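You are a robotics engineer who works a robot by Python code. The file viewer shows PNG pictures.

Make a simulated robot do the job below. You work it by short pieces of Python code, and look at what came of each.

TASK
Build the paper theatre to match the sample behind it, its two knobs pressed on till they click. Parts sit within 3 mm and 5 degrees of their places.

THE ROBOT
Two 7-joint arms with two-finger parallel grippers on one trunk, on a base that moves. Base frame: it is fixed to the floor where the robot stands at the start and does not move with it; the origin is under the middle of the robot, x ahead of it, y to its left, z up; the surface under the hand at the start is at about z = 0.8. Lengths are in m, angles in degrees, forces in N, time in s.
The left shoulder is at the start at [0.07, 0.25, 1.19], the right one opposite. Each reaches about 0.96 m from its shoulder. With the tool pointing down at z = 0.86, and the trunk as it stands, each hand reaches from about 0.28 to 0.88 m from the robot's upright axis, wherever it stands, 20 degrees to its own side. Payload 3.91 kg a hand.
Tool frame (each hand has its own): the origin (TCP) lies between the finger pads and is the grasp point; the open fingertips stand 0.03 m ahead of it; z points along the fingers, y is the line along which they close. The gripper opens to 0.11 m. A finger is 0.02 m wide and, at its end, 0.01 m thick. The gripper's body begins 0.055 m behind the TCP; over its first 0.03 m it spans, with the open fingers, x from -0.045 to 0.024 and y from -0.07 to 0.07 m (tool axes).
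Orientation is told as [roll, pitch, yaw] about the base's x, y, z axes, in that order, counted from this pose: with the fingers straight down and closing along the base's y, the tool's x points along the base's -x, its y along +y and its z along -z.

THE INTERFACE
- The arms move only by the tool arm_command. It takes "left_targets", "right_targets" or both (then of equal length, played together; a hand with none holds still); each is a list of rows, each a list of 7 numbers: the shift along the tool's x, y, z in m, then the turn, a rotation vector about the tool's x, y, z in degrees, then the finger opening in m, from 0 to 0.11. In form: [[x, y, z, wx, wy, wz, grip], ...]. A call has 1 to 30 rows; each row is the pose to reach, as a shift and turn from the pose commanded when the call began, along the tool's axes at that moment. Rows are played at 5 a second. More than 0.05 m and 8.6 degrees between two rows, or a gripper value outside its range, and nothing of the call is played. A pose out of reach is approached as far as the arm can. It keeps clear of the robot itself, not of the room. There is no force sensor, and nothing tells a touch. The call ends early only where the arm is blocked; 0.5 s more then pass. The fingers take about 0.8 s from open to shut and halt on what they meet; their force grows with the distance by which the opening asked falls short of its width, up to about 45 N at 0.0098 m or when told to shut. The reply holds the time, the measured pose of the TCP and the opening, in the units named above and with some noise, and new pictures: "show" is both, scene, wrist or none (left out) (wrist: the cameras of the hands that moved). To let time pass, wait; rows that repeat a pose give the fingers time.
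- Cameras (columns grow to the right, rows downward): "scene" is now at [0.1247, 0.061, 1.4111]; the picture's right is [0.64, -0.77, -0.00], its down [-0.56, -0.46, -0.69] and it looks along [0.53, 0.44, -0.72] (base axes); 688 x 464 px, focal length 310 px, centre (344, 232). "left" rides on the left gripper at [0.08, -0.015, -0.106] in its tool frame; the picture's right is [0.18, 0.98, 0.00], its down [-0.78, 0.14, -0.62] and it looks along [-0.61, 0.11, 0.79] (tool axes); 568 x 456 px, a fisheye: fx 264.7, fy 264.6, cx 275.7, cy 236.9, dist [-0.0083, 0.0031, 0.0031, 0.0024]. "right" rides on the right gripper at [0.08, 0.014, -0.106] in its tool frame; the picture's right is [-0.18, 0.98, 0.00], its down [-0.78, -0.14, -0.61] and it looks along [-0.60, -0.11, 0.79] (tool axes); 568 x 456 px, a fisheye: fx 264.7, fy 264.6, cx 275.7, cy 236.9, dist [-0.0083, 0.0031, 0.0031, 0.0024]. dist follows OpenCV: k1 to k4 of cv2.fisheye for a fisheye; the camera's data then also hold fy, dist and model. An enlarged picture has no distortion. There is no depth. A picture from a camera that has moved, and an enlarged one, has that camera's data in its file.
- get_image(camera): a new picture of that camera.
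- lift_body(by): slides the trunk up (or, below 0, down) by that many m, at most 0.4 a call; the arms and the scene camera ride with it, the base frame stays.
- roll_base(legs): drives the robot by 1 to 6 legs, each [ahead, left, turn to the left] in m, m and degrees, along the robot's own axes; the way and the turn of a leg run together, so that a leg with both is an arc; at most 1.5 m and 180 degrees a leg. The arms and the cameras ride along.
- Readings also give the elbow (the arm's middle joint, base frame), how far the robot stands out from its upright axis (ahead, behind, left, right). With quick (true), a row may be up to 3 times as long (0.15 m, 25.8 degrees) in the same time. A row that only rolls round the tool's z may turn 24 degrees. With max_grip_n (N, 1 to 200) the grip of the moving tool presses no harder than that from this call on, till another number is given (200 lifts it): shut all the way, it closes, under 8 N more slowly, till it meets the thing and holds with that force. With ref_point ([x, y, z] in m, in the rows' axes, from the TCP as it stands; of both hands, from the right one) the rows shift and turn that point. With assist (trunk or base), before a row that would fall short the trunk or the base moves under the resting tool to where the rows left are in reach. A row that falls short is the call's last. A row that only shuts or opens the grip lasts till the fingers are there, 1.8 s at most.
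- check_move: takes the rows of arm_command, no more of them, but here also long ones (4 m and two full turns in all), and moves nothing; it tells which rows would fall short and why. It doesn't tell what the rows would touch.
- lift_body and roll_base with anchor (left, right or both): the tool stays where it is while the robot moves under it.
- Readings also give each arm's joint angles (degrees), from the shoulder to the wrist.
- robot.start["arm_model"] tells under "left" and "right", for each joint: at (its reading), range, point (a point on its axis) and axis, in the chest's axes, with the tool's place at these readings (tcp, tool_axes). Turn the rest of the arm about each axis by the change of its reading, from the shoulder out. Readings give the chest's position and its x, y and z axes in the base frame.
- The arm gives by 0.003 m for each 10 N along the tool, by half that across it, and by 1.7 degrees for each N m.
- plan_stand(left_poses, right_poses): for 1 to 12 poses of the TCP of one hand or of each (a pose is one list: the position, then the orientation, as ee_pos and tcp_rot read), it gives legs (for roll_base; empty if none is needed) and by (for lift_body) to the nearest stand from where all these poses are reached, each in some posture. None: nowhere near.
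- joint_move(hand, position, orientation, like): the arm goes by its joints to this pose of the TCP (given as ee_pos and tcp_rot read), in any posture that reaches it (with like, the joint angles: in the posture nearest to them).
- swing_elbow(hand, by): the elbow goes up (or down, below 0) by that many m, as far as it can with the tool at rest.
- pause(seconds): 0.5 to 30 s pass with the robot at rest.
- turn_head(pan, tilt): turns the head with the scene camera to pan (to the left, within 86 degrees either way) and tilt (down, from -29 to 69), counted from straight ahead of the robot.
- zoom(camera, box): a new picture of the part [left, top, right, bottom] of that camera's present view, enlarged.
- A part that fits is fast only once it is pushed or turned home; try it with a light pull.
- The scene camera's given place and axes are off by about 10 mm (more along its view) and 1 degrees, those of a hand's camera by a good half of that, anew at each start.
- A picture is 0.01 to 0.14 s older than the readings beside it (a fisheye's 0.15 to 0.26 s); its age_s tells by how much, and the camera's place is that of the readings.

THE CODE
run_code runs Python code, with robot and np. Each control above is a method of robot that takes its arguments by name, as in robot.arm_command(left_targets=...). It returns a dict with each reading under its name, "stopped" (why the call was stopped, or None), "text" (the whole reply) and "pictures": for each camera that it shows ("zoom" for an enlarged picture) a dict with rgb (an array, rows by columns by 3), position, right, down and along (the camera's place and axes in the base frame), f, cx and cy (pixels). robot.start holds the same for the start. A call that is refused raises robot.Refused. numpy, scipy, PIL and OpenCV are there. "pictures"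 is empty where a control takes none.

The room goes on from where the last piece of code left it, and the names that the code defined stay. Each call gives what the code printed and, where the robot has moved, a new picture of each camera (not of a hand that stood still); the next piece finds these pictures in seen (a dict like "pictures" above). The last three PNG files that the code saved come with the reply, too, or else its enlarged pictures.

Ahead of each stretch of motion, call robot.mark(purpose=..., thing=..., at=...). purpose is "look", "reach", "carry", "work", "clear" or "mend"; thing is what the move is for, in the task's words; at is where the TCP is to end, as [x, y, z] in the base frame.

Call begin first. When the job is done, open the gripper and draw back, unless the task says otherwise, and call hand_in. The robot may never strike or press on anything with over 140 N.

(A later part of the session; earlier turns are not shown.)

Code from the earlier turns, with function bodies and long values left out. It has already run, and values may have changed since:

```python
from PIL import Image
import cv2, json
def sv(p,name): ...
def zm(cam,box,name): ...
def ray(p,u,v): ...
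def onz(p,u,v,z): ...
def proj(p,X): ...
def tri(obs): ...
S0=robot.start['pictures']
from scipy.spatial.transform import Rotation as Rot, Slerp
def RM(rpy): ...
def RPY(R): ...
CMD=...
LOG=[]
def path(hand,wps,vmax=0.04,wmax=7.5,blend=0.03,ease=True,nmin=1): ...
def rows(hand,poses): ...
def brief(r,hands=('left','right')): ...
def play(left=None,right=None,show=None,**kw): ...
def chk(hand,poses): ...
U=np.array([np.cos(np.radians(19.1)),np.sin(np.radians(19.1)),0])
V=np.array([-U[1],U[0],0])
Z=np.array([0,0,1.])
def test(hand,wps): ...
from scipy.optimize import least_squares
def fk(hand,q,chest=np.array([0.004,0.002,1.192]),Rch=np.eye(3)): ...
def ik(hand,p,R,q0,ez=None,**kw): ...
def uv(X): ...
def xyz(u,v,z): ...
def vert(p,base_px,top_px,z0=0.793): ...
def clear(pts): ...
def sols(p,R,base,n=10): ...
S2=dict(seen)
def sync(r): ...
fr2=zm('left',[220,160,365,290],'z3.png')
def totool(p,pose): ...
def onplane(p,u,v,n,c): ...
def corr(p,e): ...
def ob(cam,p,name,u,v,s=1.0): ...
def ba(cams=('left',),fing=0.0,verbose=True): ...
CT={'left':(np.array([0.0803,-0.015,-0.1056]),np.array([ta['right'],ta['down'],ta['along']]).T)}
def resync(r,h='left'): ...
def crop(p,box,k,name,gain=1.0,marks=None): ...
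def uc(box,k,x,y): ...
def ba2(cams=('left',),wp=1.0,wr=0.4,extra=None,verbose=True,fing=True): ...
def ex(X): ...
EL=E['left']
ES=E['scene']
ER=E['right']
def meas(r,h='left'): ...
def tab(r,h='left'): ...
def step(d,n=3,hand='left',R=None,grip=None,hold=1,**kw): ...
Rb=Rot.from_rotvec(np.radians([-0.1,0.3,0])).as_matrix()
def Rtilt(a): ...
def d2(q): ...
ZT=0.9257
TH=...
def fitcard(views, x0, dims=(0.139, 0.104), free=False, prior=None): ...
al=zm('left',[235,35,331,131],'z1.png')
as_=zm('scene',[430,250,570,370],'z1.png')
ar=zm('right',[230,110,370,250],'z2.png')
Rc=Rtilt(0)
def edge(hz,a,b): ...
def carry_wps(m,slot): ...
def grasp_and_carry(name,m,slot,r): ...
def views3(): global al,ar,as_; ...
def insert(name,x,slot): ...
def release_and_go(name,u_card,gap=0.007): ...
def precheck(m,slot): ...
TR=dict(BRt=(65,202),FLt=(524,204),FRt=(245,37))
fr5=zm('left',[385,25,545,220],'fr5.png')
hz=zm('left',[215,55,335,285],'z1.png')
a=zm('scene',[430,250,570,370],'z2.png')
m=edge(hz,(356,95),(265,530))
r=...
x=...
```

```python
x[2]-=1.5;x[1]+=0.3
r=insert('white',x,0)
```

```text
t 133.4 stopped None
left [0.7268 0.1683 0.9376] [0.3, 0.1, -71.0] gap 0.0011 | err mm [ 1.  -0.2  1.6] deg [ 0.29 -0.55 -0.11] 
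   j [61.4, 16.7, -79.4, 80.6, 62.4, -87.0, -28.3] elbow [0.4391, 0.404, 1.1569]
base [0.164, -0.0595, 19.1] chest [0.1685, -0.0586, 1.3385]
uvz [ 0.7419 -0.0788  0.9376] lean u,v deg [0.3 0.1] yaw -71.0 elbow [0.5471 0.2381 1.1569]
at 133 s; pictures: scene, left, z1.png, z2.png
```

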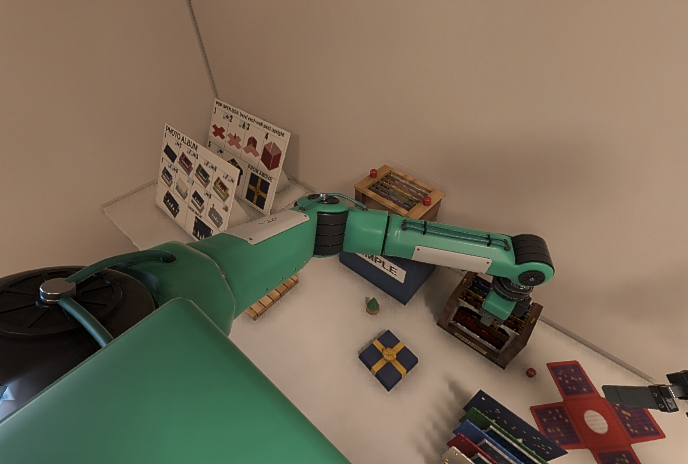

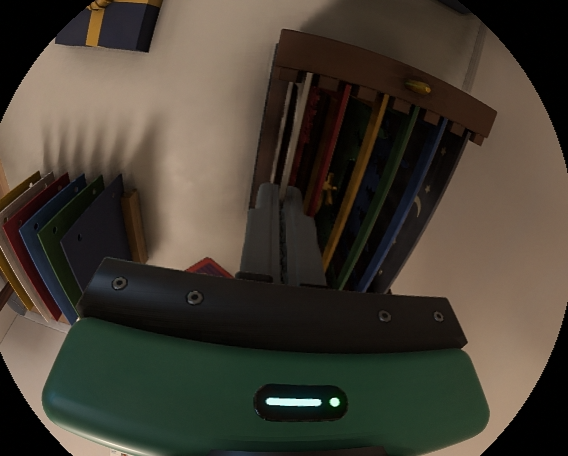

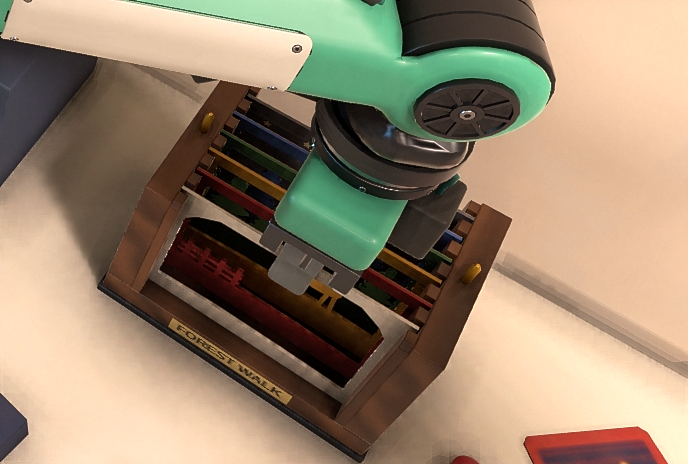

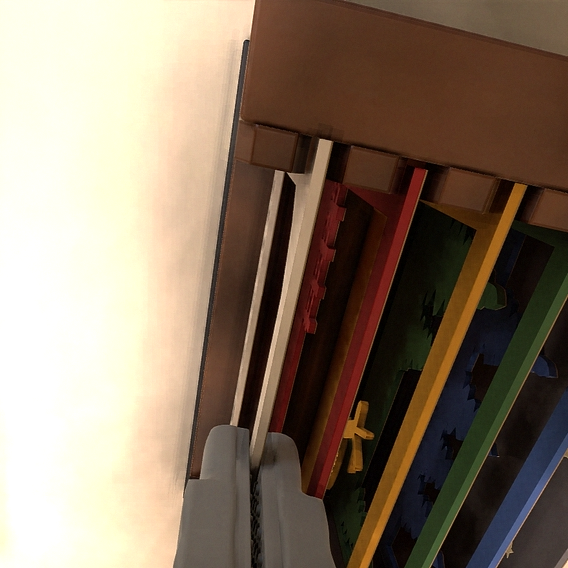

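```python
Lh=[l for l in LOG if abs(l['time']-34.5)<0.3][0];sc=Lh['pictures']['scene']
crop(sc,(140,85,360,275),4,'z1.png',1.4)
crop(S0['scene'],(130,60,320,255),4,'z2.png',1.4)
Image.open('fr5.png').resize((1136,1136),Image.BICUBIC).point(lambda v:min(255,int(v*1.5))).save('z3.png')
```

```text
at 133 s; pictures: z1.png, z2.png, z3.png
```

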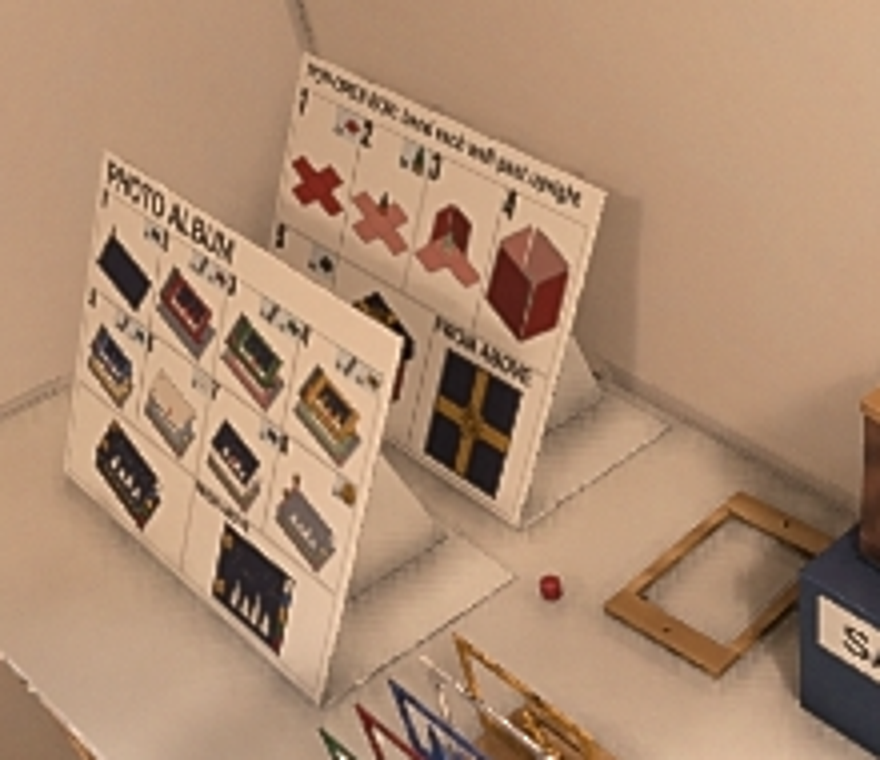

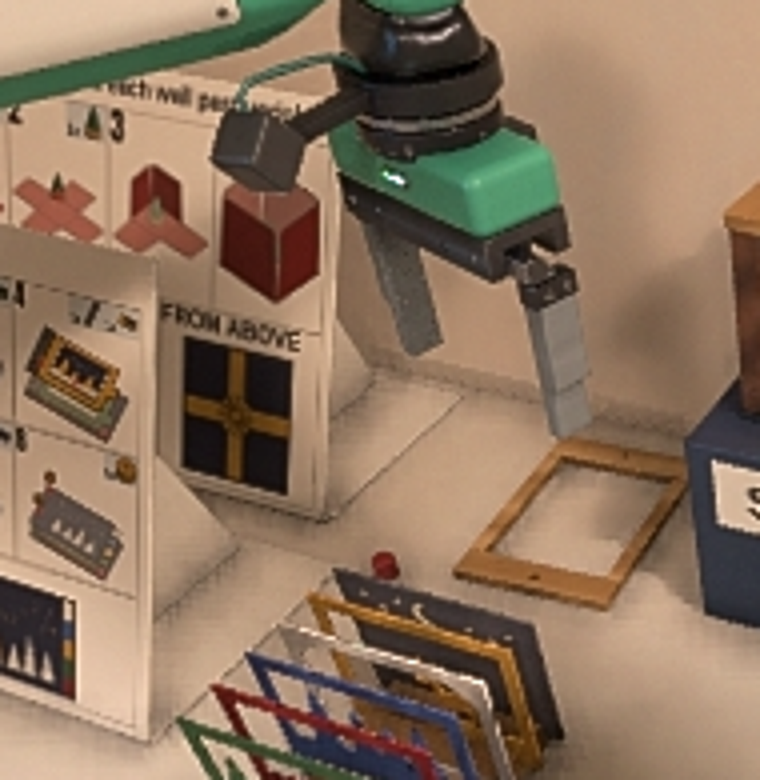

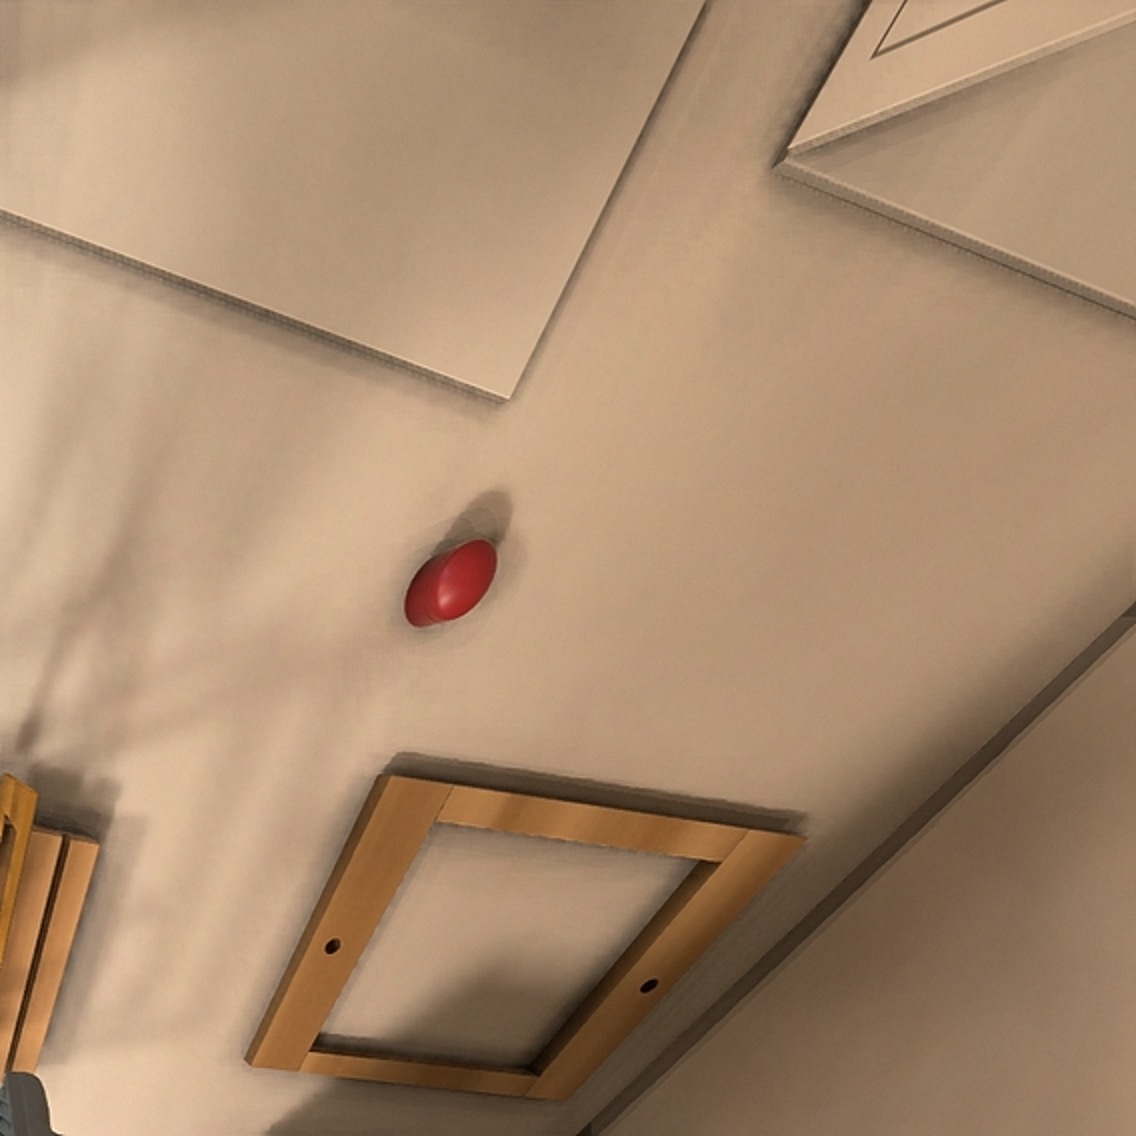

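```python
cs_=corr(sc,ES);c0_=corr(S0['scene'],ES)
b1=(140,85);b0=(130,60)
print('sheet1 top',[(uv(a),b) for a,b in [tri([(cs_,*uc(b1,4,402,336)),(c0_,*uc(b0,4,156,259)),(corr(S2['left'],EL),450,300)])]])
print('sheet1 bottom',uv(onz(cs_,*uc(b1,4,321,706),0.803)),'plate corner',uv(onz(cs_,*uc(b1,4,513,575),0.803)),'sheet2 bottom',uv(onz(cs_,*uc(b1,4,521,526),0.803)),'sheet2 top',uv(onz(cs_,*uc(b1,4,606,193),1.08)))
c5=corr(fr5,EL);c2=corr(fr2,EL)
h=lambda q:(q[0]/2-0.5,q[1]/2-0.5)
for z in (0.808,0.811):
  for n,a,b in (('h1',(333,945),(209.5,179)),('h2',(649,986),(175,442)),('FR',(250,1064),(67,139)),('FL',(388,777),(356,171)),('BL',(805,838),(289,466)),('inL',(437,820),(346,222)),('inR',(311,1050),(65,194))):
    print(z,n,uv(onz(c5,*h(a),z)),uv(onz(c2,*b,z)))
print('knob',uv(onz(c5,*h((453,583)),0.81)),uv(onz(c2,475,161,0.81)),uv(onz(cs_,*uc(b1,4,551,587),0.81)))
Rf=Rb@RM([0,0,-70.9+3.7]);Rp=Rb@RM([0,0,-160.9])
wp=[(xyz(0.73,-0.078,1.0),Rc),(xyz(0.60,0.0,1.0),Rc),(xyz(0.59,0.3,0.98),Rc),(xyz(0.705,0.473,0.9),Rf),(xyz(0.705,0.473,0.831),Rf),(xyz(0.705,0.473,0.87),Rf),(xyz(0.53,0.44,0.92),Rf),(xyz(0.53,0.3,0.98),RM([0,0,-120])),(xyz(0.60,0.05,1.0),Rp),(xyz(0.786,0.003,1.0),Rp),(xyz(0.786,0.003,0.956),Rp)]
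test('left',wp)
```

```text
sheet1 top [(array([0.6331, 0.6251, 1.0619]), [2.5, 2.0, 4.1])]
sheet1 bottom [0.481  0.6276 0.803 ] plate corner [0.6697 0.6245 0.803 ] sheet2 bottom [0.7143 0.6664 0.803 ] sheet2 top [0.838  0.6406 1.08  ]
0.808 h1 [0.7075 0.4743 0.808 ] [0.7054 0.4743 0.808 ]
0.808 h2 [0.867  0.4843 0.808 ] [0.8633 0.4845 0.808 ]
0.808 FR [0.7    0.4124 0.808 ] [0.6978 0.4121 0.808 ]
0.808 FL [0.6918 0.5345 0.808 ] [0.69   0.5354 0.808 ]
0.808 BL [0.8727 0.5469 0.808 ] [0.8695 0.548  0.808 ]
0.808 inL [0.7203 0.5254 0.808 ] [0.7154 0.5378 0.808 ]
0.808 inR [0.7269 0.4253 0.808 ] [0.7242 0.4137 0.808 ]
0.811 h1 [0.7055 0.4748 0.811 ] [0.7037 0.474  0.811 ]
0.811 h2 [0.8631 0.4846 0.811 ] [0.8604 0.4842 0.811 ]
0.811 FR [0.698  0.4136 0.811 ] [0.6962 0.4124 0.811 ]
0.811 FL [0.69   0.5343 0.811 ] [0.6885 0.5346 0.811 ]
0.811 BL [0.8687 0.5465 0.811 ] [0.8666 0.5471 0.811 ]
0.811 inL [0.7181 0.5253 0.811 ] [0.7137 0.5371 0.811 ]
0.811 inR [0.7246 0.4264 0.811 ] [0.7225 0.4139 0.811 ]
knob [0.6781 0.584  0.81  ] [0.6751 0.583  0.81  ] [0.6771 0.5831 0.81  ]
every row is in reach
at 133 s; pictures: scene
```

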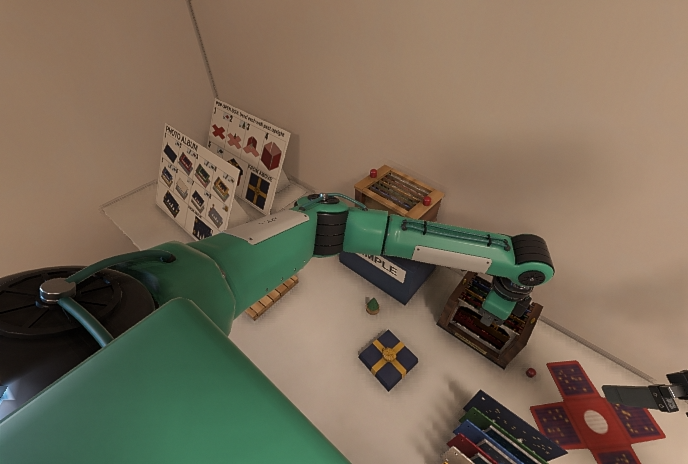

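```python
p0,R0_,_=CMD['left'];a=uv(p0);b=-U*0.0008;gap=0.007
robot.mark(purpose='clear',thing='card in its slot',at=list(p0+Z*0.06))
r=play(left=[(p0,R0_,gap),(p0+b+Z*0.008,R0_,gap),(p0+b+Z*0.024,R0_,gap),(p0+b+Z*0.045,R0_,gap)])
robot.mark(purpose='reach',thing='top frame of the paper theatre',at=list(xyz(0.710,0.4748,0.831)))
pp=path('left',[(xyz(a[0]-0.02,a[1],1.0),None,gap),(xyz(0.61,0.0,1.0),Rc,0.02),(xyz(0.585,0.30,0.97),Rc,0.045),(xyz(0.63,0.44,0.93),Rf,0.05),(xyz(0.708,0.475,0.89),Rf,0.05),(xyz(0.708,0.475,0.86),Rf,0.05)],vmax=0.042,blend=0.05)
pp+=[pp[-1]];print(len(pp));rr=chk('left',pp);assert 'every row' in rr['text']
r=play(left=pp,show='both');tab(r)
LPf=meas(r);fh=zm('left',[190,50,520,290],'z1.png')
a=zm('scene',[430,250,570,370],'z2.png');Image.fromarray(np.clip(a['rgb']*1.6,0,255).astype(np.uint8)).save('z2.png')
```

```text
t 134.9 stopped None
left [0.7252 0.1657 0.9822] [0.3, 0.2, -71.0] gap 0.0063 | err mm [ 0.1 -2.6  1.2] deg [ 0.39 -0.52 -0.11] 
   j [64.4, 17.7, -78.3, 84.3, 65.0, -90.7, -26.5] elbow [0.4436, 0.4148, 1.1788]
base [0.164, -0.0595, 19.1] chest [0.1689, -0.0596, 1.3418]
21
every row is in reach
t 140.1 stopped None
left [0.5142 0.6797 0.8631] [0.3, -0.1, -67.5] gap 0.0499 | err mm [ 0.6 -0.8  3.1] deg [ 0.12 -0.62 -0.3 ] 
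   j [51.3, 61.2, -74.5, 66.8, 80.6, -65.3, -81.7] elbow [0.1922, 0.5756, 1.2092]
base [0.164, -0.0595, 19.1] chest [0.1672, -0.0567, 1.3386]
uvz [0.7083 0.474  0.8631] lean u,v deg [ 0.31 -0.08] yaw -67.5 elbow [0.37   0.481  1.2092]
at 140 s; pictures: scene, left, z1.png, z2.png
```

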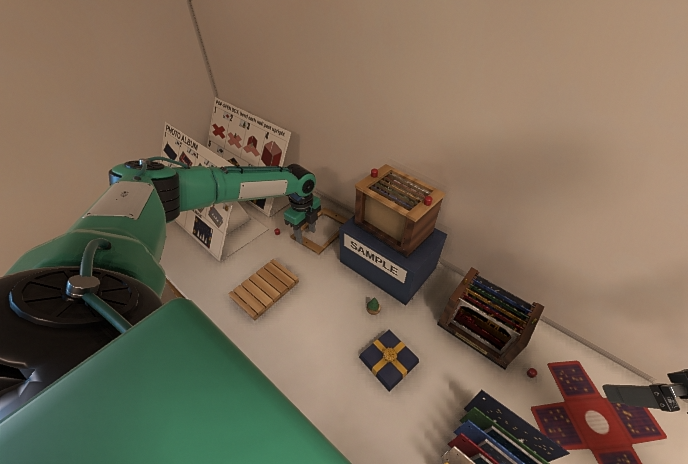

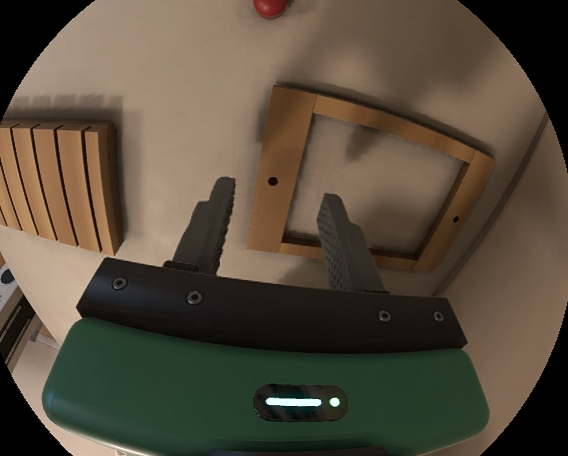

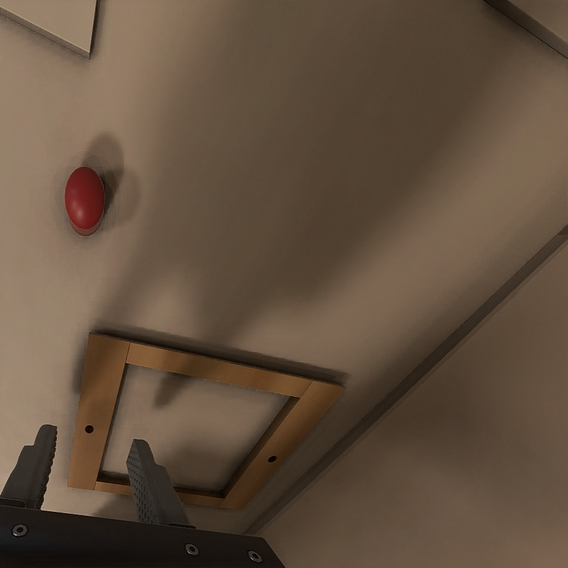

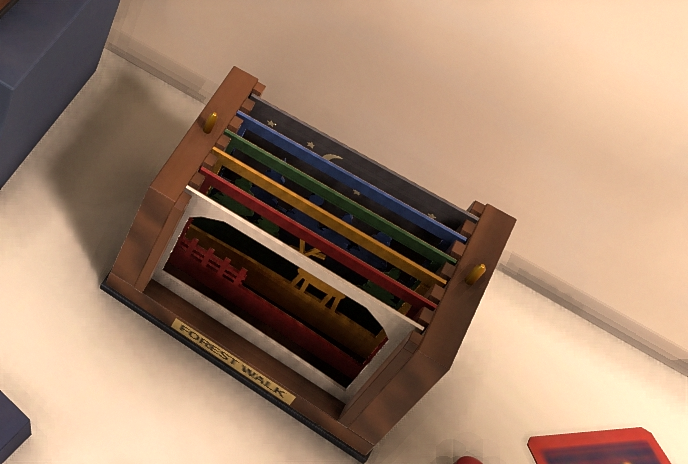

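```python
S7=dict(seen)
fa=zm('left',[215,75,345,265],'z1.png');fb=zm('left',[395,140,505,280],'z2.png');kn7=zm('left',[222,0,318,96],'z3.png')
for p_,n in ((fa,'z1.png'),(fb,'z2.png'),(kn7,'z3.png')): Image.fromarray(np.clip(p_['rgb']*1.6,0,255).astype(np.uint8)).save(n)
```

```text
at 140 s; pictures: z1.png, z2.png, z3.png
```

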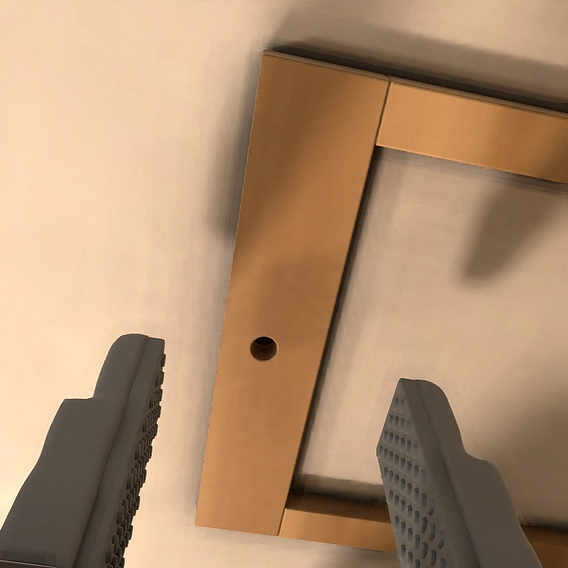

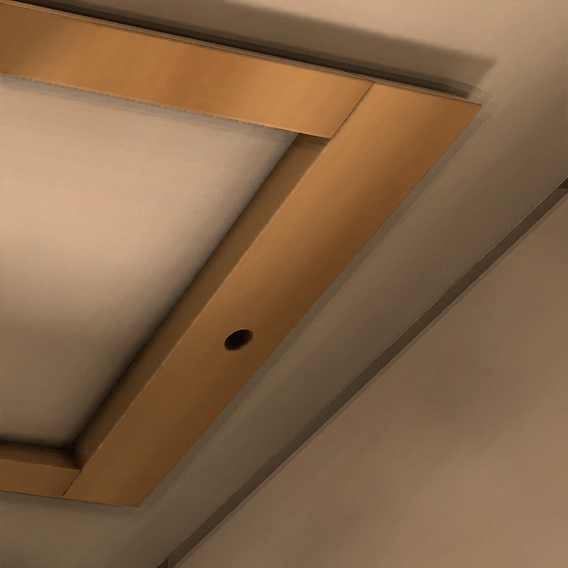

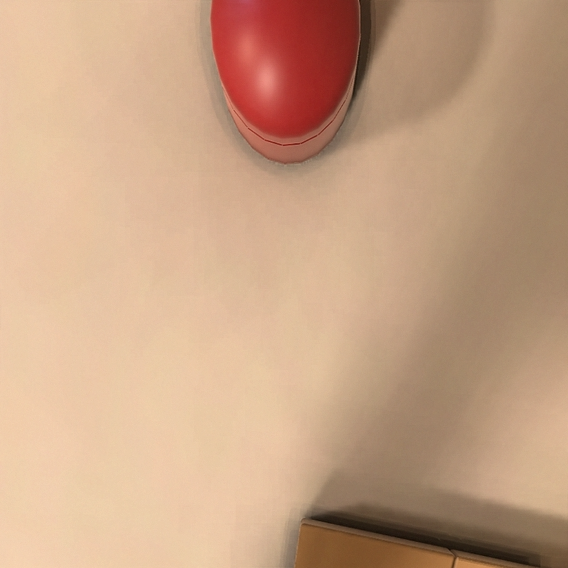

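```python
ca,cb=corr(fa,EL),corr(fb,EL)
for z in (0.808,0.810):
    F={n:uv(onz(c_,*q,z)) for n,(c_,q) in dict(h1=(ca,(263.5,349)),FL=(ca,(264,52)),FR=(ca,(196,525)),iL=(ca,(389,79)),iR=(ca,(278,535)),iL2=(ca,(376,145)),h2=(cb,(238.5,340)),BL=(cb,(481,105)),BR=(cb,(138,507)),jL=(cb,(374,83))).items()}
    print(z,F);d=F['h2']-F['h1']
    print('holes',np.linalg.norm(d),np.degrees(np.arctan2(d[1],d[0])),'width',np.linalg.norm(F['FL']-F['FR']),np.linalg.norm(F['BL']-F['BR']),'len',np.linalg.norm(F['FL']-F['BL']),'bar',np.linalg.norm(F['FL']-F['iL']),'hole d',np.linalg.norm(onz(ca,250,347,z)-onz(ca,277,351,z)))
    print('thick',uv(onplane(cb,297,134,U*0.998+V*0.063,onz(cb,331,138,z)@(U*0.998+V*0.063))),'bar centre',(F['FL']+F['FR']+F['iL']+F['iR'])/4)
print('knob',uv(onz(corr(fh,EL),85,198,0.813)))
```

```text
0.808 {'h1': array([0.7066, 0.4713, 0.808 ]), 'FL': array([0.6918, 0.5337, 0.808 ]), 'FR': array([0.7001, 0.4085, 0.808 ]), 'iL': array([0.7174, 0.5352, 0.808 ]), 'iR': array([0.7258, 0.4105, 0.808 ]), 'iL2': array([0.7189, 0.5231, 0.808 ]), 'h2': array([0.8666, 0.4816, 0.808 ]), 'BL': array([0.8733, 0.5448, 0.808 ]), 'BR': array([0.8816, 0.4201, 0.808 ]), 'jL': array([0.8475, 0.5431, 0.808 ])}
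holes 0.16033663263269093 3.7009013043194763 width 0.12545417246288362 0.12497993624515762 len 0.18181637626702304 bar 0.025683084643844924 hole d 0.007000203179590737
thick [0.848  0.5295 0.7995] bar centre [0.7088 0.472  0.808 ]
0.81 {'h1': array([0.7064, 0.4722, 0.81  ]), 'FL': array([0.6918, 0.5338, 0.81  ]), 'FR': array([0.7   , 0.4102, 0.81  ]), 'iL': array([0.7171, 0.5354, 0.81  ]), 'iR': array([0.7253, 0.4122, 0.81  ]), 'iL2': array([0.7185, 0.5234, 0.81  ]), 'h2': array([0.8644, 0.4824, 0.81  ]), 'BL': array([0.871 , 0.5449, 0.81  ]), 'BR': array([0.8792, 0.4217, 0.81  ]), 'jL': array([0.8455, 0.5431, 0.81  ])}
holes 0.15833563484895988 3.700901304319454 width 0.12388850704421958 0.12342018928445941 len 0.17954731173708632 bar 0.02536256029075193 hole d 0.006912840791981401
thick [0.846  0.5297 0.8016] bar centre [0.7085 0.4729 0.81  ]
knob [0.678 0.583 0.813]
at 140 s; pictures: none, as the robot has not moved
```

```python
P,R=meas(r);p0,R0_,_=CMD['left'];tgt=xyz(0.7086,0.4727,0.8312);d=tgt-P;dh=d*np.array([1,1,0])
R1=Rot.from_euler('z',0.3,degrees=True).as_matrix()@Rot.from_rotvec(V*np.radians(0.25)).as_matrix()@R0_
robot.mark(purpose='reach',thing='top frame of the paper theatre',at=list(tgt))
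pp=[(p0+dh+Z*d[2]*f,R1,gq) for f,gq in ((0.25,0.046),(0.6,0.04),(0.88,0.036),(1.0,0.036),(1.0,0.036))]
r=play(left=pp);tab(r)
ez=meas(r)[0][2]-0.831;print(ez)
if abs(ez)<0.0025:
    r=play(left=[(CMD['left'][0],R1,0.0)]*2,show='both');tab(r)
```

```text
t 141.2 stopped None
left [0.5158 0.6787 0.8319] [-0.3, 0.2, -67.0] gap 0.0359 | err mm [ 1.5 -0.7  3.8] deg [ 0.25 -0.18 -0.1 ] 
   j [49.3, 58.2, -74.6, 62.4, 80.2, -63.1, -82.6] elbow [0.2037, 0.5683, 1.1918]
base [0.164, -0.0595, 19.1] chest [0.1672, -0.0567, 1.3386]
uvz [0.7095 0.4726 0.8319] lean u,v deg [-0.31  0.18] yaw -67.0 elbow [0.3784 0.4704 1.1918]
0.0009000000000000119
t 142.0 stopped None
left [0.5161 0.6788 0.8317] [-0.3, 0.2, -67.0] gap 0.0249 | err mm [ 1.8 -0.6  3.6] deg [ 0.25 -0.18 -0.1 ] 
   j [49.3, 58.1, -74.5, 62.2, 80.2, -63.1, -82.7] elbow [0.2022, 0.5714, 1.1921]
base [0.164, -0.0595, 19.1] chest [0.1672, -0.0567, 1.3386]
uvz [0.7098 0.4726 0.8317] lean u,v deg [-0.31  0.18] yaw -67.0 elbow [0.378  0.4738 1.1921]
at 142 s; pictures: scene, left
```

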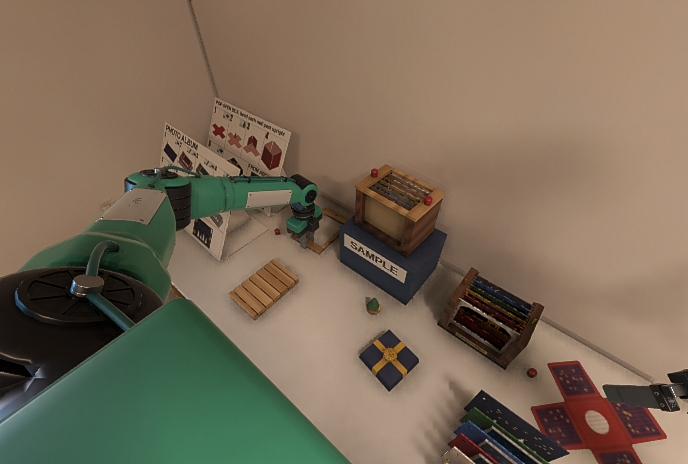

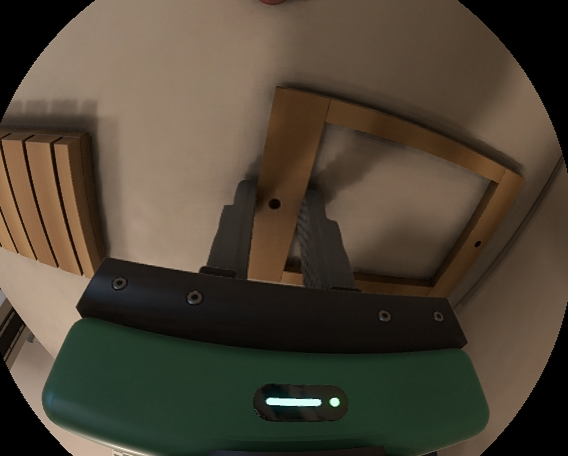

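```python
Gf=seen['left']
robot.mark(purpose='carry',thing='top frame of the paper theatre',at=list(xyz(0.7863,-0.001,0.957)))
p0=CMD['left'][0]
r=play(left=[(p0+Z*z_,R1,0.0) for z_ in (0.005,0.014,0.024,0.03,0.03)],show='both');tab(r)
Hf=r['pictures']['left']
A=np.concatenate([Gf['rgb'][70:310,200:540],Hf['rgb'][70:310,200:540]],0)
Image.fromarray(np.clip(A*1.6,0,255).astype(np.uint8)).resize((850,1200),Image.BICUBIC).save('z1.png')
```

```text
t 143.3 stopped None
left [0.5167 0.6778 0.8603] [-0.4, 0.1, -66.9] gap 0.0249 | err mm [ 2.4 -1.6  2.2] deg [ 0.12 -0.13  0.  ] 
   j [51.9, 60.6, -75.7, 66.1, 80.8, -65.3, -81.1] elbow [0.195, 0.5775, 1.2107]
base [0.164, -0.0595, 19.1] chest [0.1672, -0.0566, 1.3388]
uvz [0.71   0.4714 0.8603] lean u,v deg [-0.41  0.07] yaw -66.9 elbow [0.3732 0.4819 1.2107]
at 143 s; pictures: scene, left, z1.png
```

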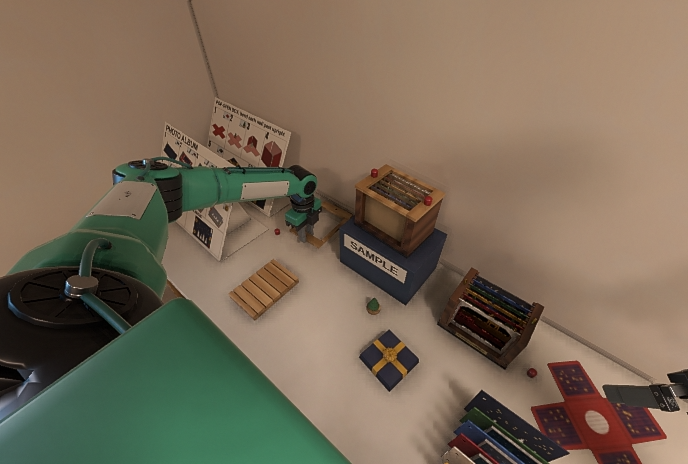

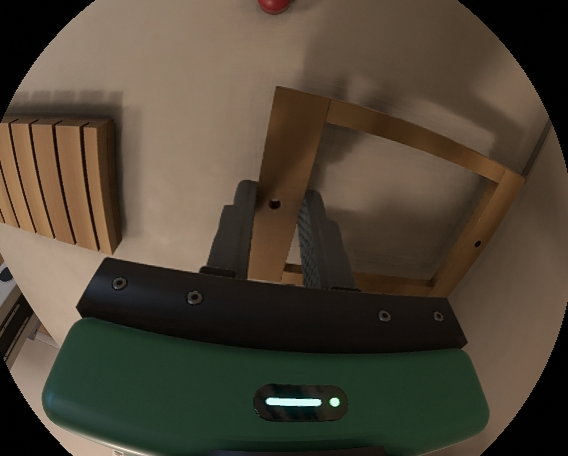

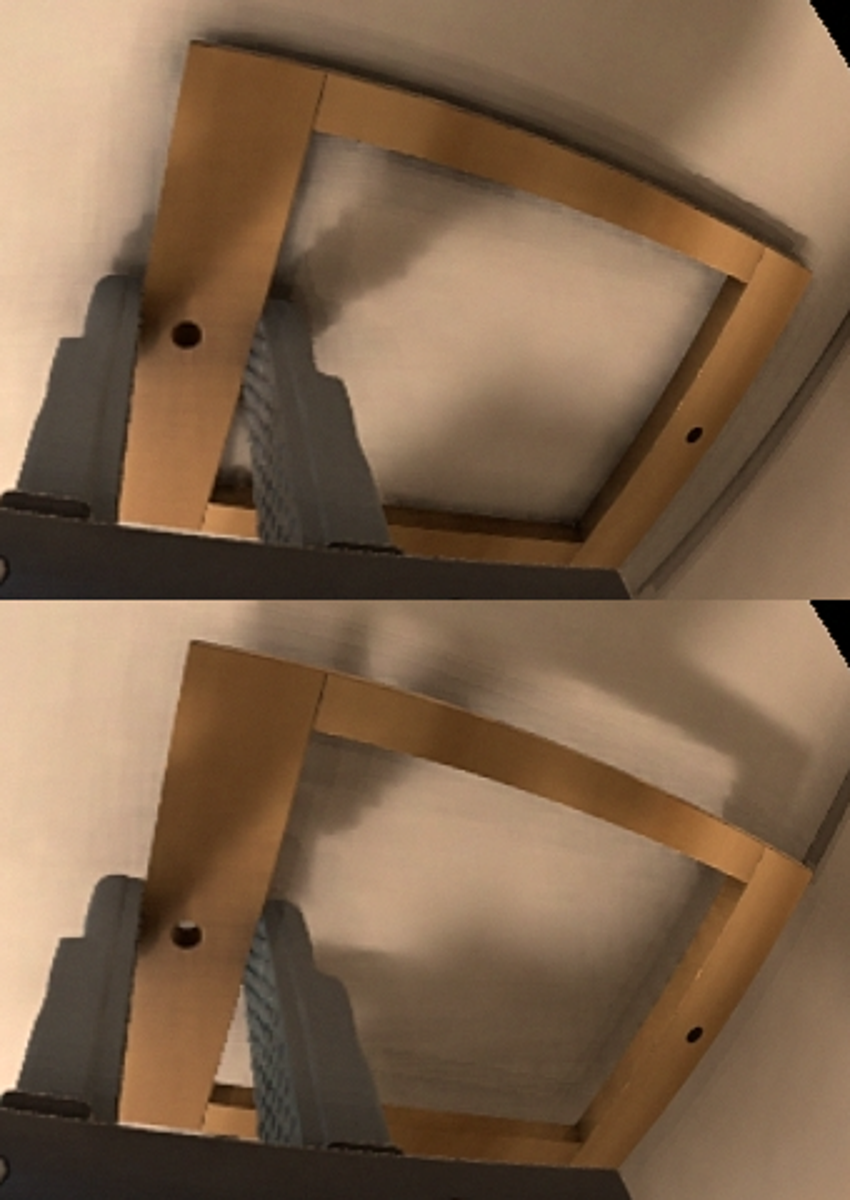

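```python
def Ry_(a): return Rb@RM([0,0,a])
Rp=Ry_(-160.9)
pp=path('left',[(xyz(0.55,0.455,0.915),Ry_(-72),0),(xyz(0.52,0.31,0.975),Ry_(-114),0),(xyz(0.58,0.08,1.0),Ry_(-156),0),(xyz(0.68,0.0,1.0),Rp,0),(xyz(0.7853,-0.0006,0.998),Rp,0),(xyz(0.7853,-0.0006,0.982),Rp,0)],vmax=0.034,wmax=7.5,blend=0.04)
pp+=[pp[-1]];print(len(pp));rr=chk('left',pp);assert 'every row' in rr['text']
r=play(left=pp,show='both');tab(r)
def bright(p_,n,g_=1.6): Image.fromarray(np.clip(p_['rgb']*g_,0,255).astype(np.uint8)).save(n)
al=zm('left',[215,75,345,265],'z1.png');bright(al,'z1.png')
as_=zm('scene',[430,245,570,365],'z2.png');bright(as_,'z2.png')
ar=zm('right',[225,150,365,290],'z3.png');bright(ar,'z3.png')
```

```text
28
every row is in reach
t 149.9 stopped None
left [0.7446 0.256  0.9837] [-0.1, 0.0, -160.7] gap 0.0249 | err mm [ 2.3 -0.4  1.7] deg [ 0.19 -0.27  0.2 ] 
   j [66.4, 23.7, -77.8, 79.7, 68.2, -88.1, -126.2] elbow [0.4233, 0.4503, 1.195]
base [0.164, -0.0595, 19.1] chest [0.169, -0.0583, 1.3396]
uvz [ 0.7874 -0.0017  0.9837] lean u,v deg [-0.   0.1] yaw -160.7 elbow [0.5473 0.287  1.195 ]
at 150 s; pictures: scene, left, z1.png, z2.png, z3.png
```

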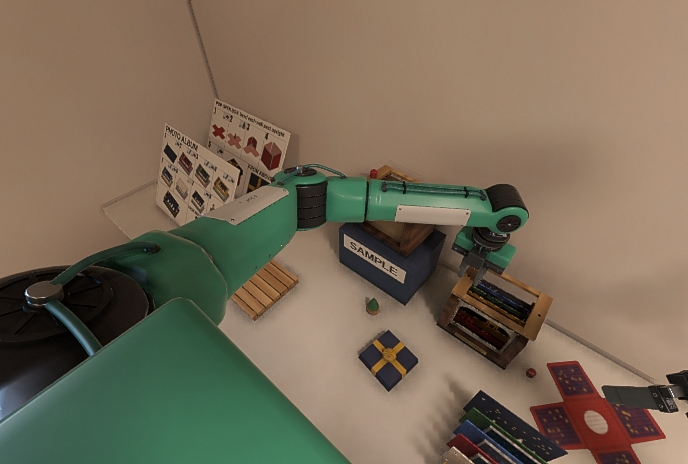

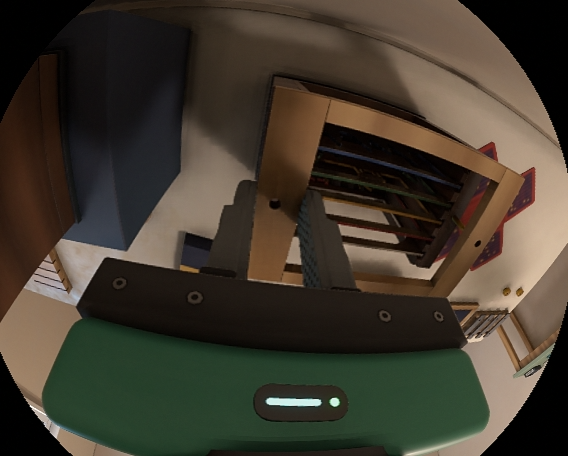

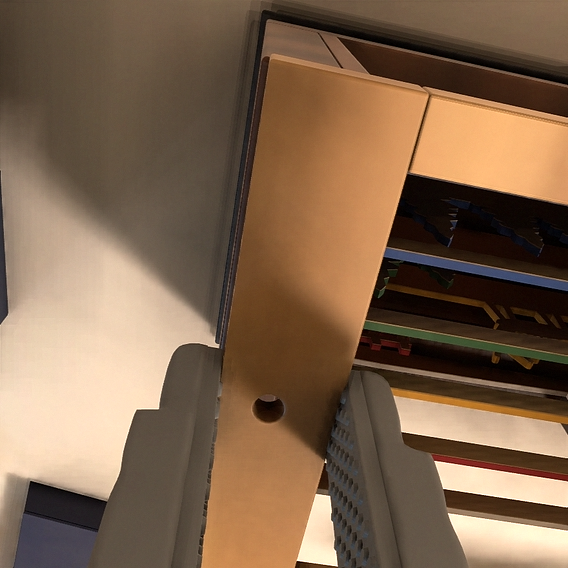

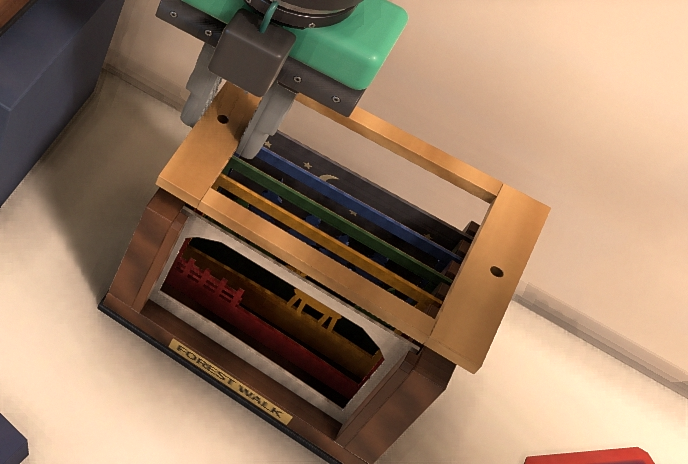

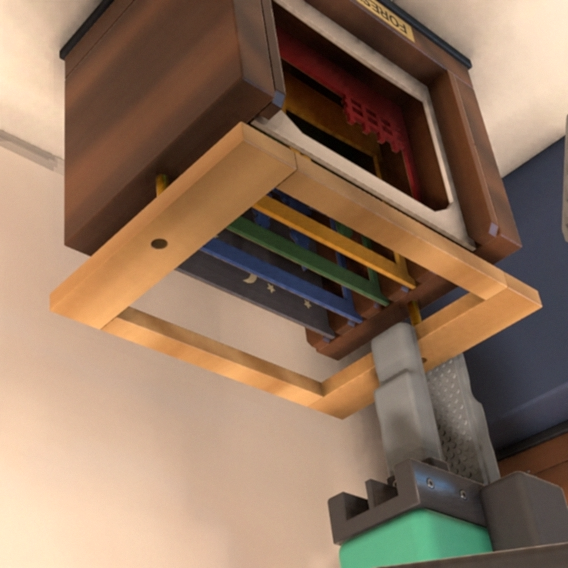

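```python
# camera for the earlier scene picture, refined on the theatre's corners; static points from it are matched into the present picture
def pnp(p,E_,pts,sp=2.0,sr=0.4):
    s_=least_squares(lambda e:np.r_[np.concatenate([proj(corr(p,E_+e),X_)[0]-q for X_,q in pts]),e/np.array([sp]*3+[sr]*3)],np.zeros(6))
    return corr(p,E_+s_.x),s_.fun[:2*len(pts)].round(1)
a140=a;print(a140['position'],as_['position'])
cA,res=pnp(a140,ES,[(TH['BLt'],(234,66)),(TH['FLt'],(150,187)),(TH['BRt'],(517,220)),(TH['FRt'],(450,369))]);print(res)
gA=cv2.cvtColor(a140['rgb'],cv2.COLOR_RGB2GRAY).astype(np.float32);gB=cv2.cvtColor(as_['rgb'],cv2.COLOR_RGB2GRAY).astype(np.float32)
def match(gA,gB,q,q2,w=12,s=8):
    T=cv2.getRectSubPix(gA,(2*w+1,2*w+1),tuple(map(float,q)));I=cv2.getRectSubPix(gB,(2*(w+s)+1,2*(w+s)+1),tuple(map(float,q2)))
    M=cv2.matchTemplate(I,T,cv2.TM_CCOEFF_NORMED);j,i=np.unravel_index(M.argmax(),M.shape);dx=dy=0
    if 0<i<2*s and 0<j<2*s:
        dx=0.5*(M[j,i-1]-M[j,i+1])/(M[j,i-1]-2*M[j,i]+M[j,i+1]);dy=0.5*(M[j-1,i]-M[j+1,i])/(M[j-1,i]-2*M[j,i]+M[j+1,i])
    return (q2[0]+i-s+dx,q2[1]+j-s+dy),M.max()
TSs={}
for k,q in enumerate(((103,287),(178,322),(293,399),(230,360),(340,425),(141,287))):
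    X_=onplane(cA,*q,U,0.7264);TH['s%d'%k]=X_;q2,sc_=match(gA,gB,q,proj(corr(as_,ES),X_)[0]);print(uv(X_),np.round(q2,1),round(float(sc_),2))
    if sc_>0.8: TSs['s%d'%k]=q2
crop(as_,(130,90,570,420),2,'z1.png',1.7);crop(ar,(30,50,560,440),2,'z2.png',1.3)
```

```text
[0.2623 0.0379 1.56  ] [0.2641 0.0362 1.5622]
[-0.2 -0.4 -0.4 -0.4 -0.1 -0.7  0.5  1.3]
[0.7264 0.0117 0.7991] [100.8 307.2] 0.98
[ 0.7264 -0.0388  0.8145] [175.5 342.2] 0.95
[ 0.7264 -0.1166  0.8131] [290.3 419.2] 0.97
[ 0.7264 -0.0758  0.8106] [227.5 380.3] 0.94
[ 0.7264 -0.1445  0.8179] [337.1 445.3] 0.92
[ 0.7264 -0.0095  0.8255] [138.1 307.2] 0.95
at 150 s; pictures: z1.png, z2.png
```

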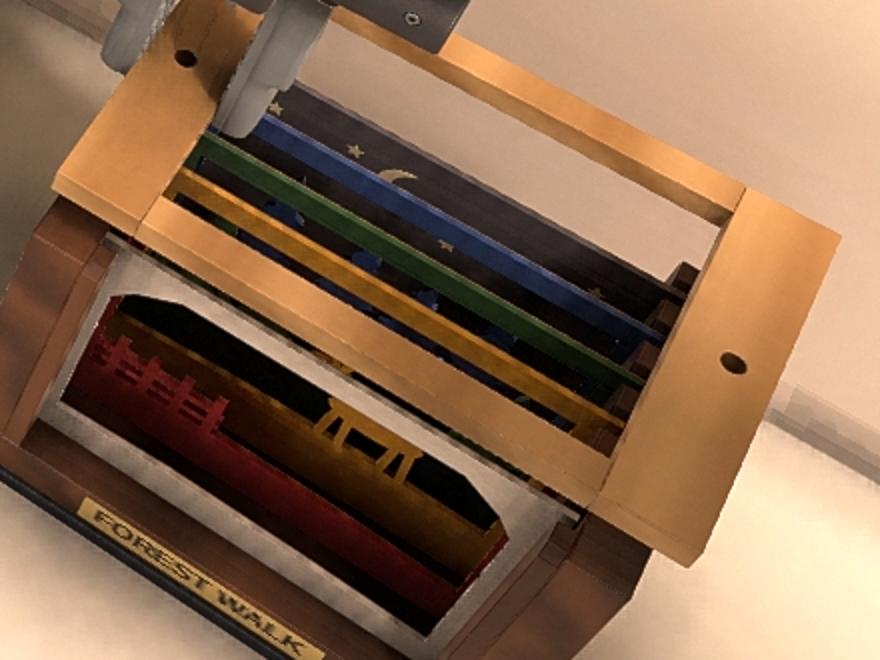

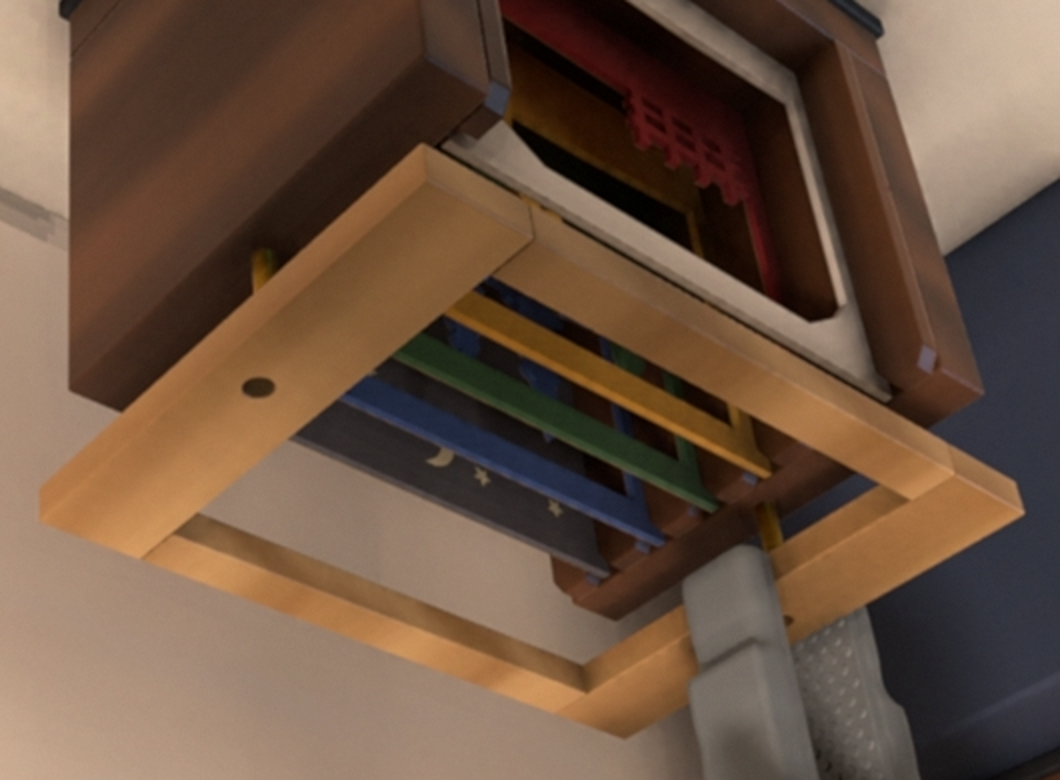

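```python
TH['pinRb']=xyz(0.7863,-0.1562,ZT)
def fitframe(views):
    def fp(x,k):
        R=Rot.from_rotvec(np.radians(x[3:6])).as_matrix();hw,hl=x[6]/2000,x[7]/2000
        loc=dict(hL=(0,0.07945),hR=(0,-0.07945),FL=(-hw,hl),FR=(-hw,-hl),BL=(hw,hl),BR=(hw,-hl))[k]
        return xyz(*(x[:3]/1000+R@np.array([*loc,0])))
    def f(x):
        res=[]
        for i,(p,E_,t_,c_) in enumerate(views):
            e=x[8+6*i:14+6*i];c=corr(p,E_+e)
            for n,q in t_.items(): res+=list((proj(c,TH[n])[0]-q)/(0.6 if n[0]=='s' else 1))
            for k,q in c_.items(): res+=list((proj(c,fp(x,k))[0]-q)/(0.5 if k[0]=='h' else 1))
            res+=list(e/np.array([2,2,2,.3,.3,.3]))
        res+=list((x[6:8]-[124,180])/1.0)+list(x[3:5]/0.5)
        return np.array(res)
    s_=least_squares(f,np.r_[786.3,-76.8,961,0,0,0,124,180,np.zeros(6*len(views))]);x=s_.x
    print('centre',x[:3].round(1),'rot',x[3:6].round(2),'w,l',x[6:8].round(1),'rms',np.sqrt(np.mean(s_.fun**2)).round(2),'sd',np.sqrt(np.diag(np.linalg.inv(s_.jac.T@s_.jac)))[:6].round(2))
    print('hole-pin L',(uv(fp(x,'hL')-TH['pinLb'])*1000).round(1),'R',(uv(fp(x,'hR')-TH['pinRb'])*1000).round(1))
    for i in range(len(views)): print('  cam',x[8+6*i:14+6*i].round(2))
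    return x
u1=lambda x_,y_:uc((130,90),2,x_,y_);u2=lambda x_,y_:uc((30,50),2,x_,y_)
vs=(as_,ES,dict(TSs,FLt=u1(34,234),FRt=u1(634,598)),dict(hL=u1(186,58),hR=u1(734,363),FL=u1(54,176),FR=u1(701,553),BR=u1(840,236)))
vr=(ar,ER,dict(BRt=u2(69,388),FLt=u2(984,393),FRt=u2(425,57),BLt=u2(615,619)),dict(hR=u2(258.5,387),FR=u2(428,181),BR=u2(41,519),FL=u2(1024,513),BL=u2(625,738)))
xf=fitframe([vs,vr])
# the hand camera's own estimate of the near hole
LPp=meas(r);print('left cam hole',uv(onz(corr(al,EL),268.5,409,LPp[0][2]-0.0222)),'plate corner',uv(onz(corr(al,EL),264,10,0.803)))
```

```text
centre [788.1 -78.3 959.9] rot [-0.04  0.    0.04] w,l [124.9 180.6] rms 0.71 sd [0.4  0.28 0.46 0.17 0.26 0.15]
hole-pin L [ 1.8 -1.6 34.1] R [ 1.9 -1.6 34.3]
  cam [ 1.02  0.45 -1.9   0.04 -0.11 -0.  ]
  cam [ 0.86 -3.6  -0.12 -0.18  0.08  0.08]
left cam hole [ 0.7878 -0.0012  0.9615] plate corner [0.8496 0.0122 0.803 ]
at 150 s; pictures: none, as the robot has not moved
```

```python
def pose_from(p,h='left'):
    B=np.array([p['right'],p['down'],p['along']],float).T;R=B@CT[h][1].T;u_,_,vt=np.linalg.svd(R);R=u_@vt
    return np.array(p['position'])-R@CT[h][0],R
Pn,Rn_=pose_from(al);print(uv(Pn),RPY(Rn_),uv(LPp[0]))
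tl=totool(corr(al,EL),(Pn,Rn_))
print('tool: hole',onplane(tl,268.5,409,[0,0,1],0.0222),'corner',onplane(tl,269,57,[0,0,1],0.0222),'inner',onplane(tl,429,90,[0,0,1],0.0222),'tips',onplane(tl,222,347,[0,0,1],0.03),onplane(tl,352,368,[0,0,1],0.03))
c=corr(al,EL)
print('wall outer top edge',[uv(onz(c,*q,ZT)) for q in ((262,62),(242,210),(221,340))])
print('card tops',[uv(onz(c,*q,0.924)) for q in ((400,254),(560,281),(380,327),(560,357),(410,394),(560,417),(460,461))])
crop(al,(190,0,330,420),3,'z1.png',1.8)
```

```text
[ 0.7862 -0.0037  0.9845] [  -0.017     0.0468 -160.7382] [ 0.7874 -0.0017  0.9837]
tool: hole [ 0.0021 -0.0025  0.0222] corner [ 0.0645 -0.0136  0.0222] inner [0.0647 0.0124 0.0222] tips [ 0.0107 -0.0141  0.03  ] [0.0109 0.0143 0.03  ]
wall outer top edge [array([0.8464, 0.0109, 0.9257]), array([0.8173, 0.0104, 0.9257]), array([0.7848, 0.0108, 0.9257])]
card tops [array([ 0.8137, -0.0283,  0.924 ]), array([ 0.8145, -0.0689,  0.924 ]), array([ 0.7949, -0.0288,  0.924 ]), array([ 0.7954, -0.0778,  0.924 ]), array([ 0.7776, -0.0423,  0.924 ]), array([ 0.7781, -0.0858,  0.924 ]), array([ 0.7587, -0.0635,  0.924 ])]
at 150 s; pictures: z1.png
```

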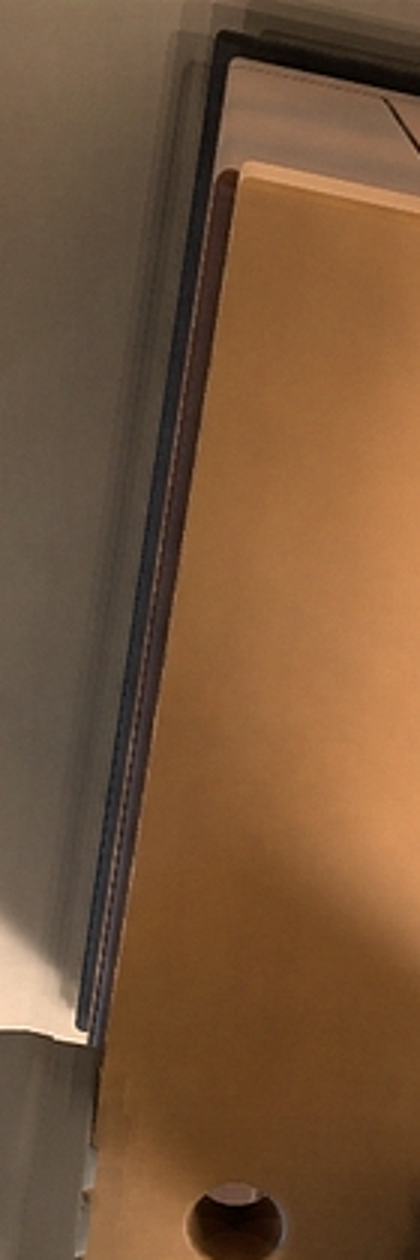

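```python
al2=zm('left',[215,75,345,265],'z1.png');as2=zm('scene',[430,245,570,365],'z2.png');ar2=zm('right',[225,150,365,290],'z3.png')
print(uv(pose_from(al2)[0]),RPY(pose_from(al2)[1]))
G=lambda p:cv2.cvtColor(p['rgb'],cv2.COLOR_RGB2GRAY).astype(np.float32)
for nm,p1,p2,qs in (('left',al,al2,((268,409),(264,16),(420,258),(240,90))),('scene',as_,as2,((222,119),(497,272),(175,342),(101,307))),('right',ar,ar2,((159,244),(542,300),(522,245),(65,243)))):
    print(nm,[np.round(np.array(match(G(p1),G(p2),q,q)[0])-q,1) for q in qs])
crop(al2,(190,0,330,420),3,'z1.png',1.8)
```

```text
[ 0.7862 -0.0037  0.9845] [  -0.017     0.0468 -160.7382]
left [array([-0., -0.]), array([-0.,  0.]), array([-0.,  0.]), array([0.1, 0. ])]
scene [array([0., 0.]), array([ 0., -0.]), array([-0., -0.]), array([-0.,  0.])]
right [array([0., 0.]), array([-0., -0.]), array([ 0., -0.]), array([-0., -0.])]
at 150 s; pictures: z2.png, z3.png, z1.png
```

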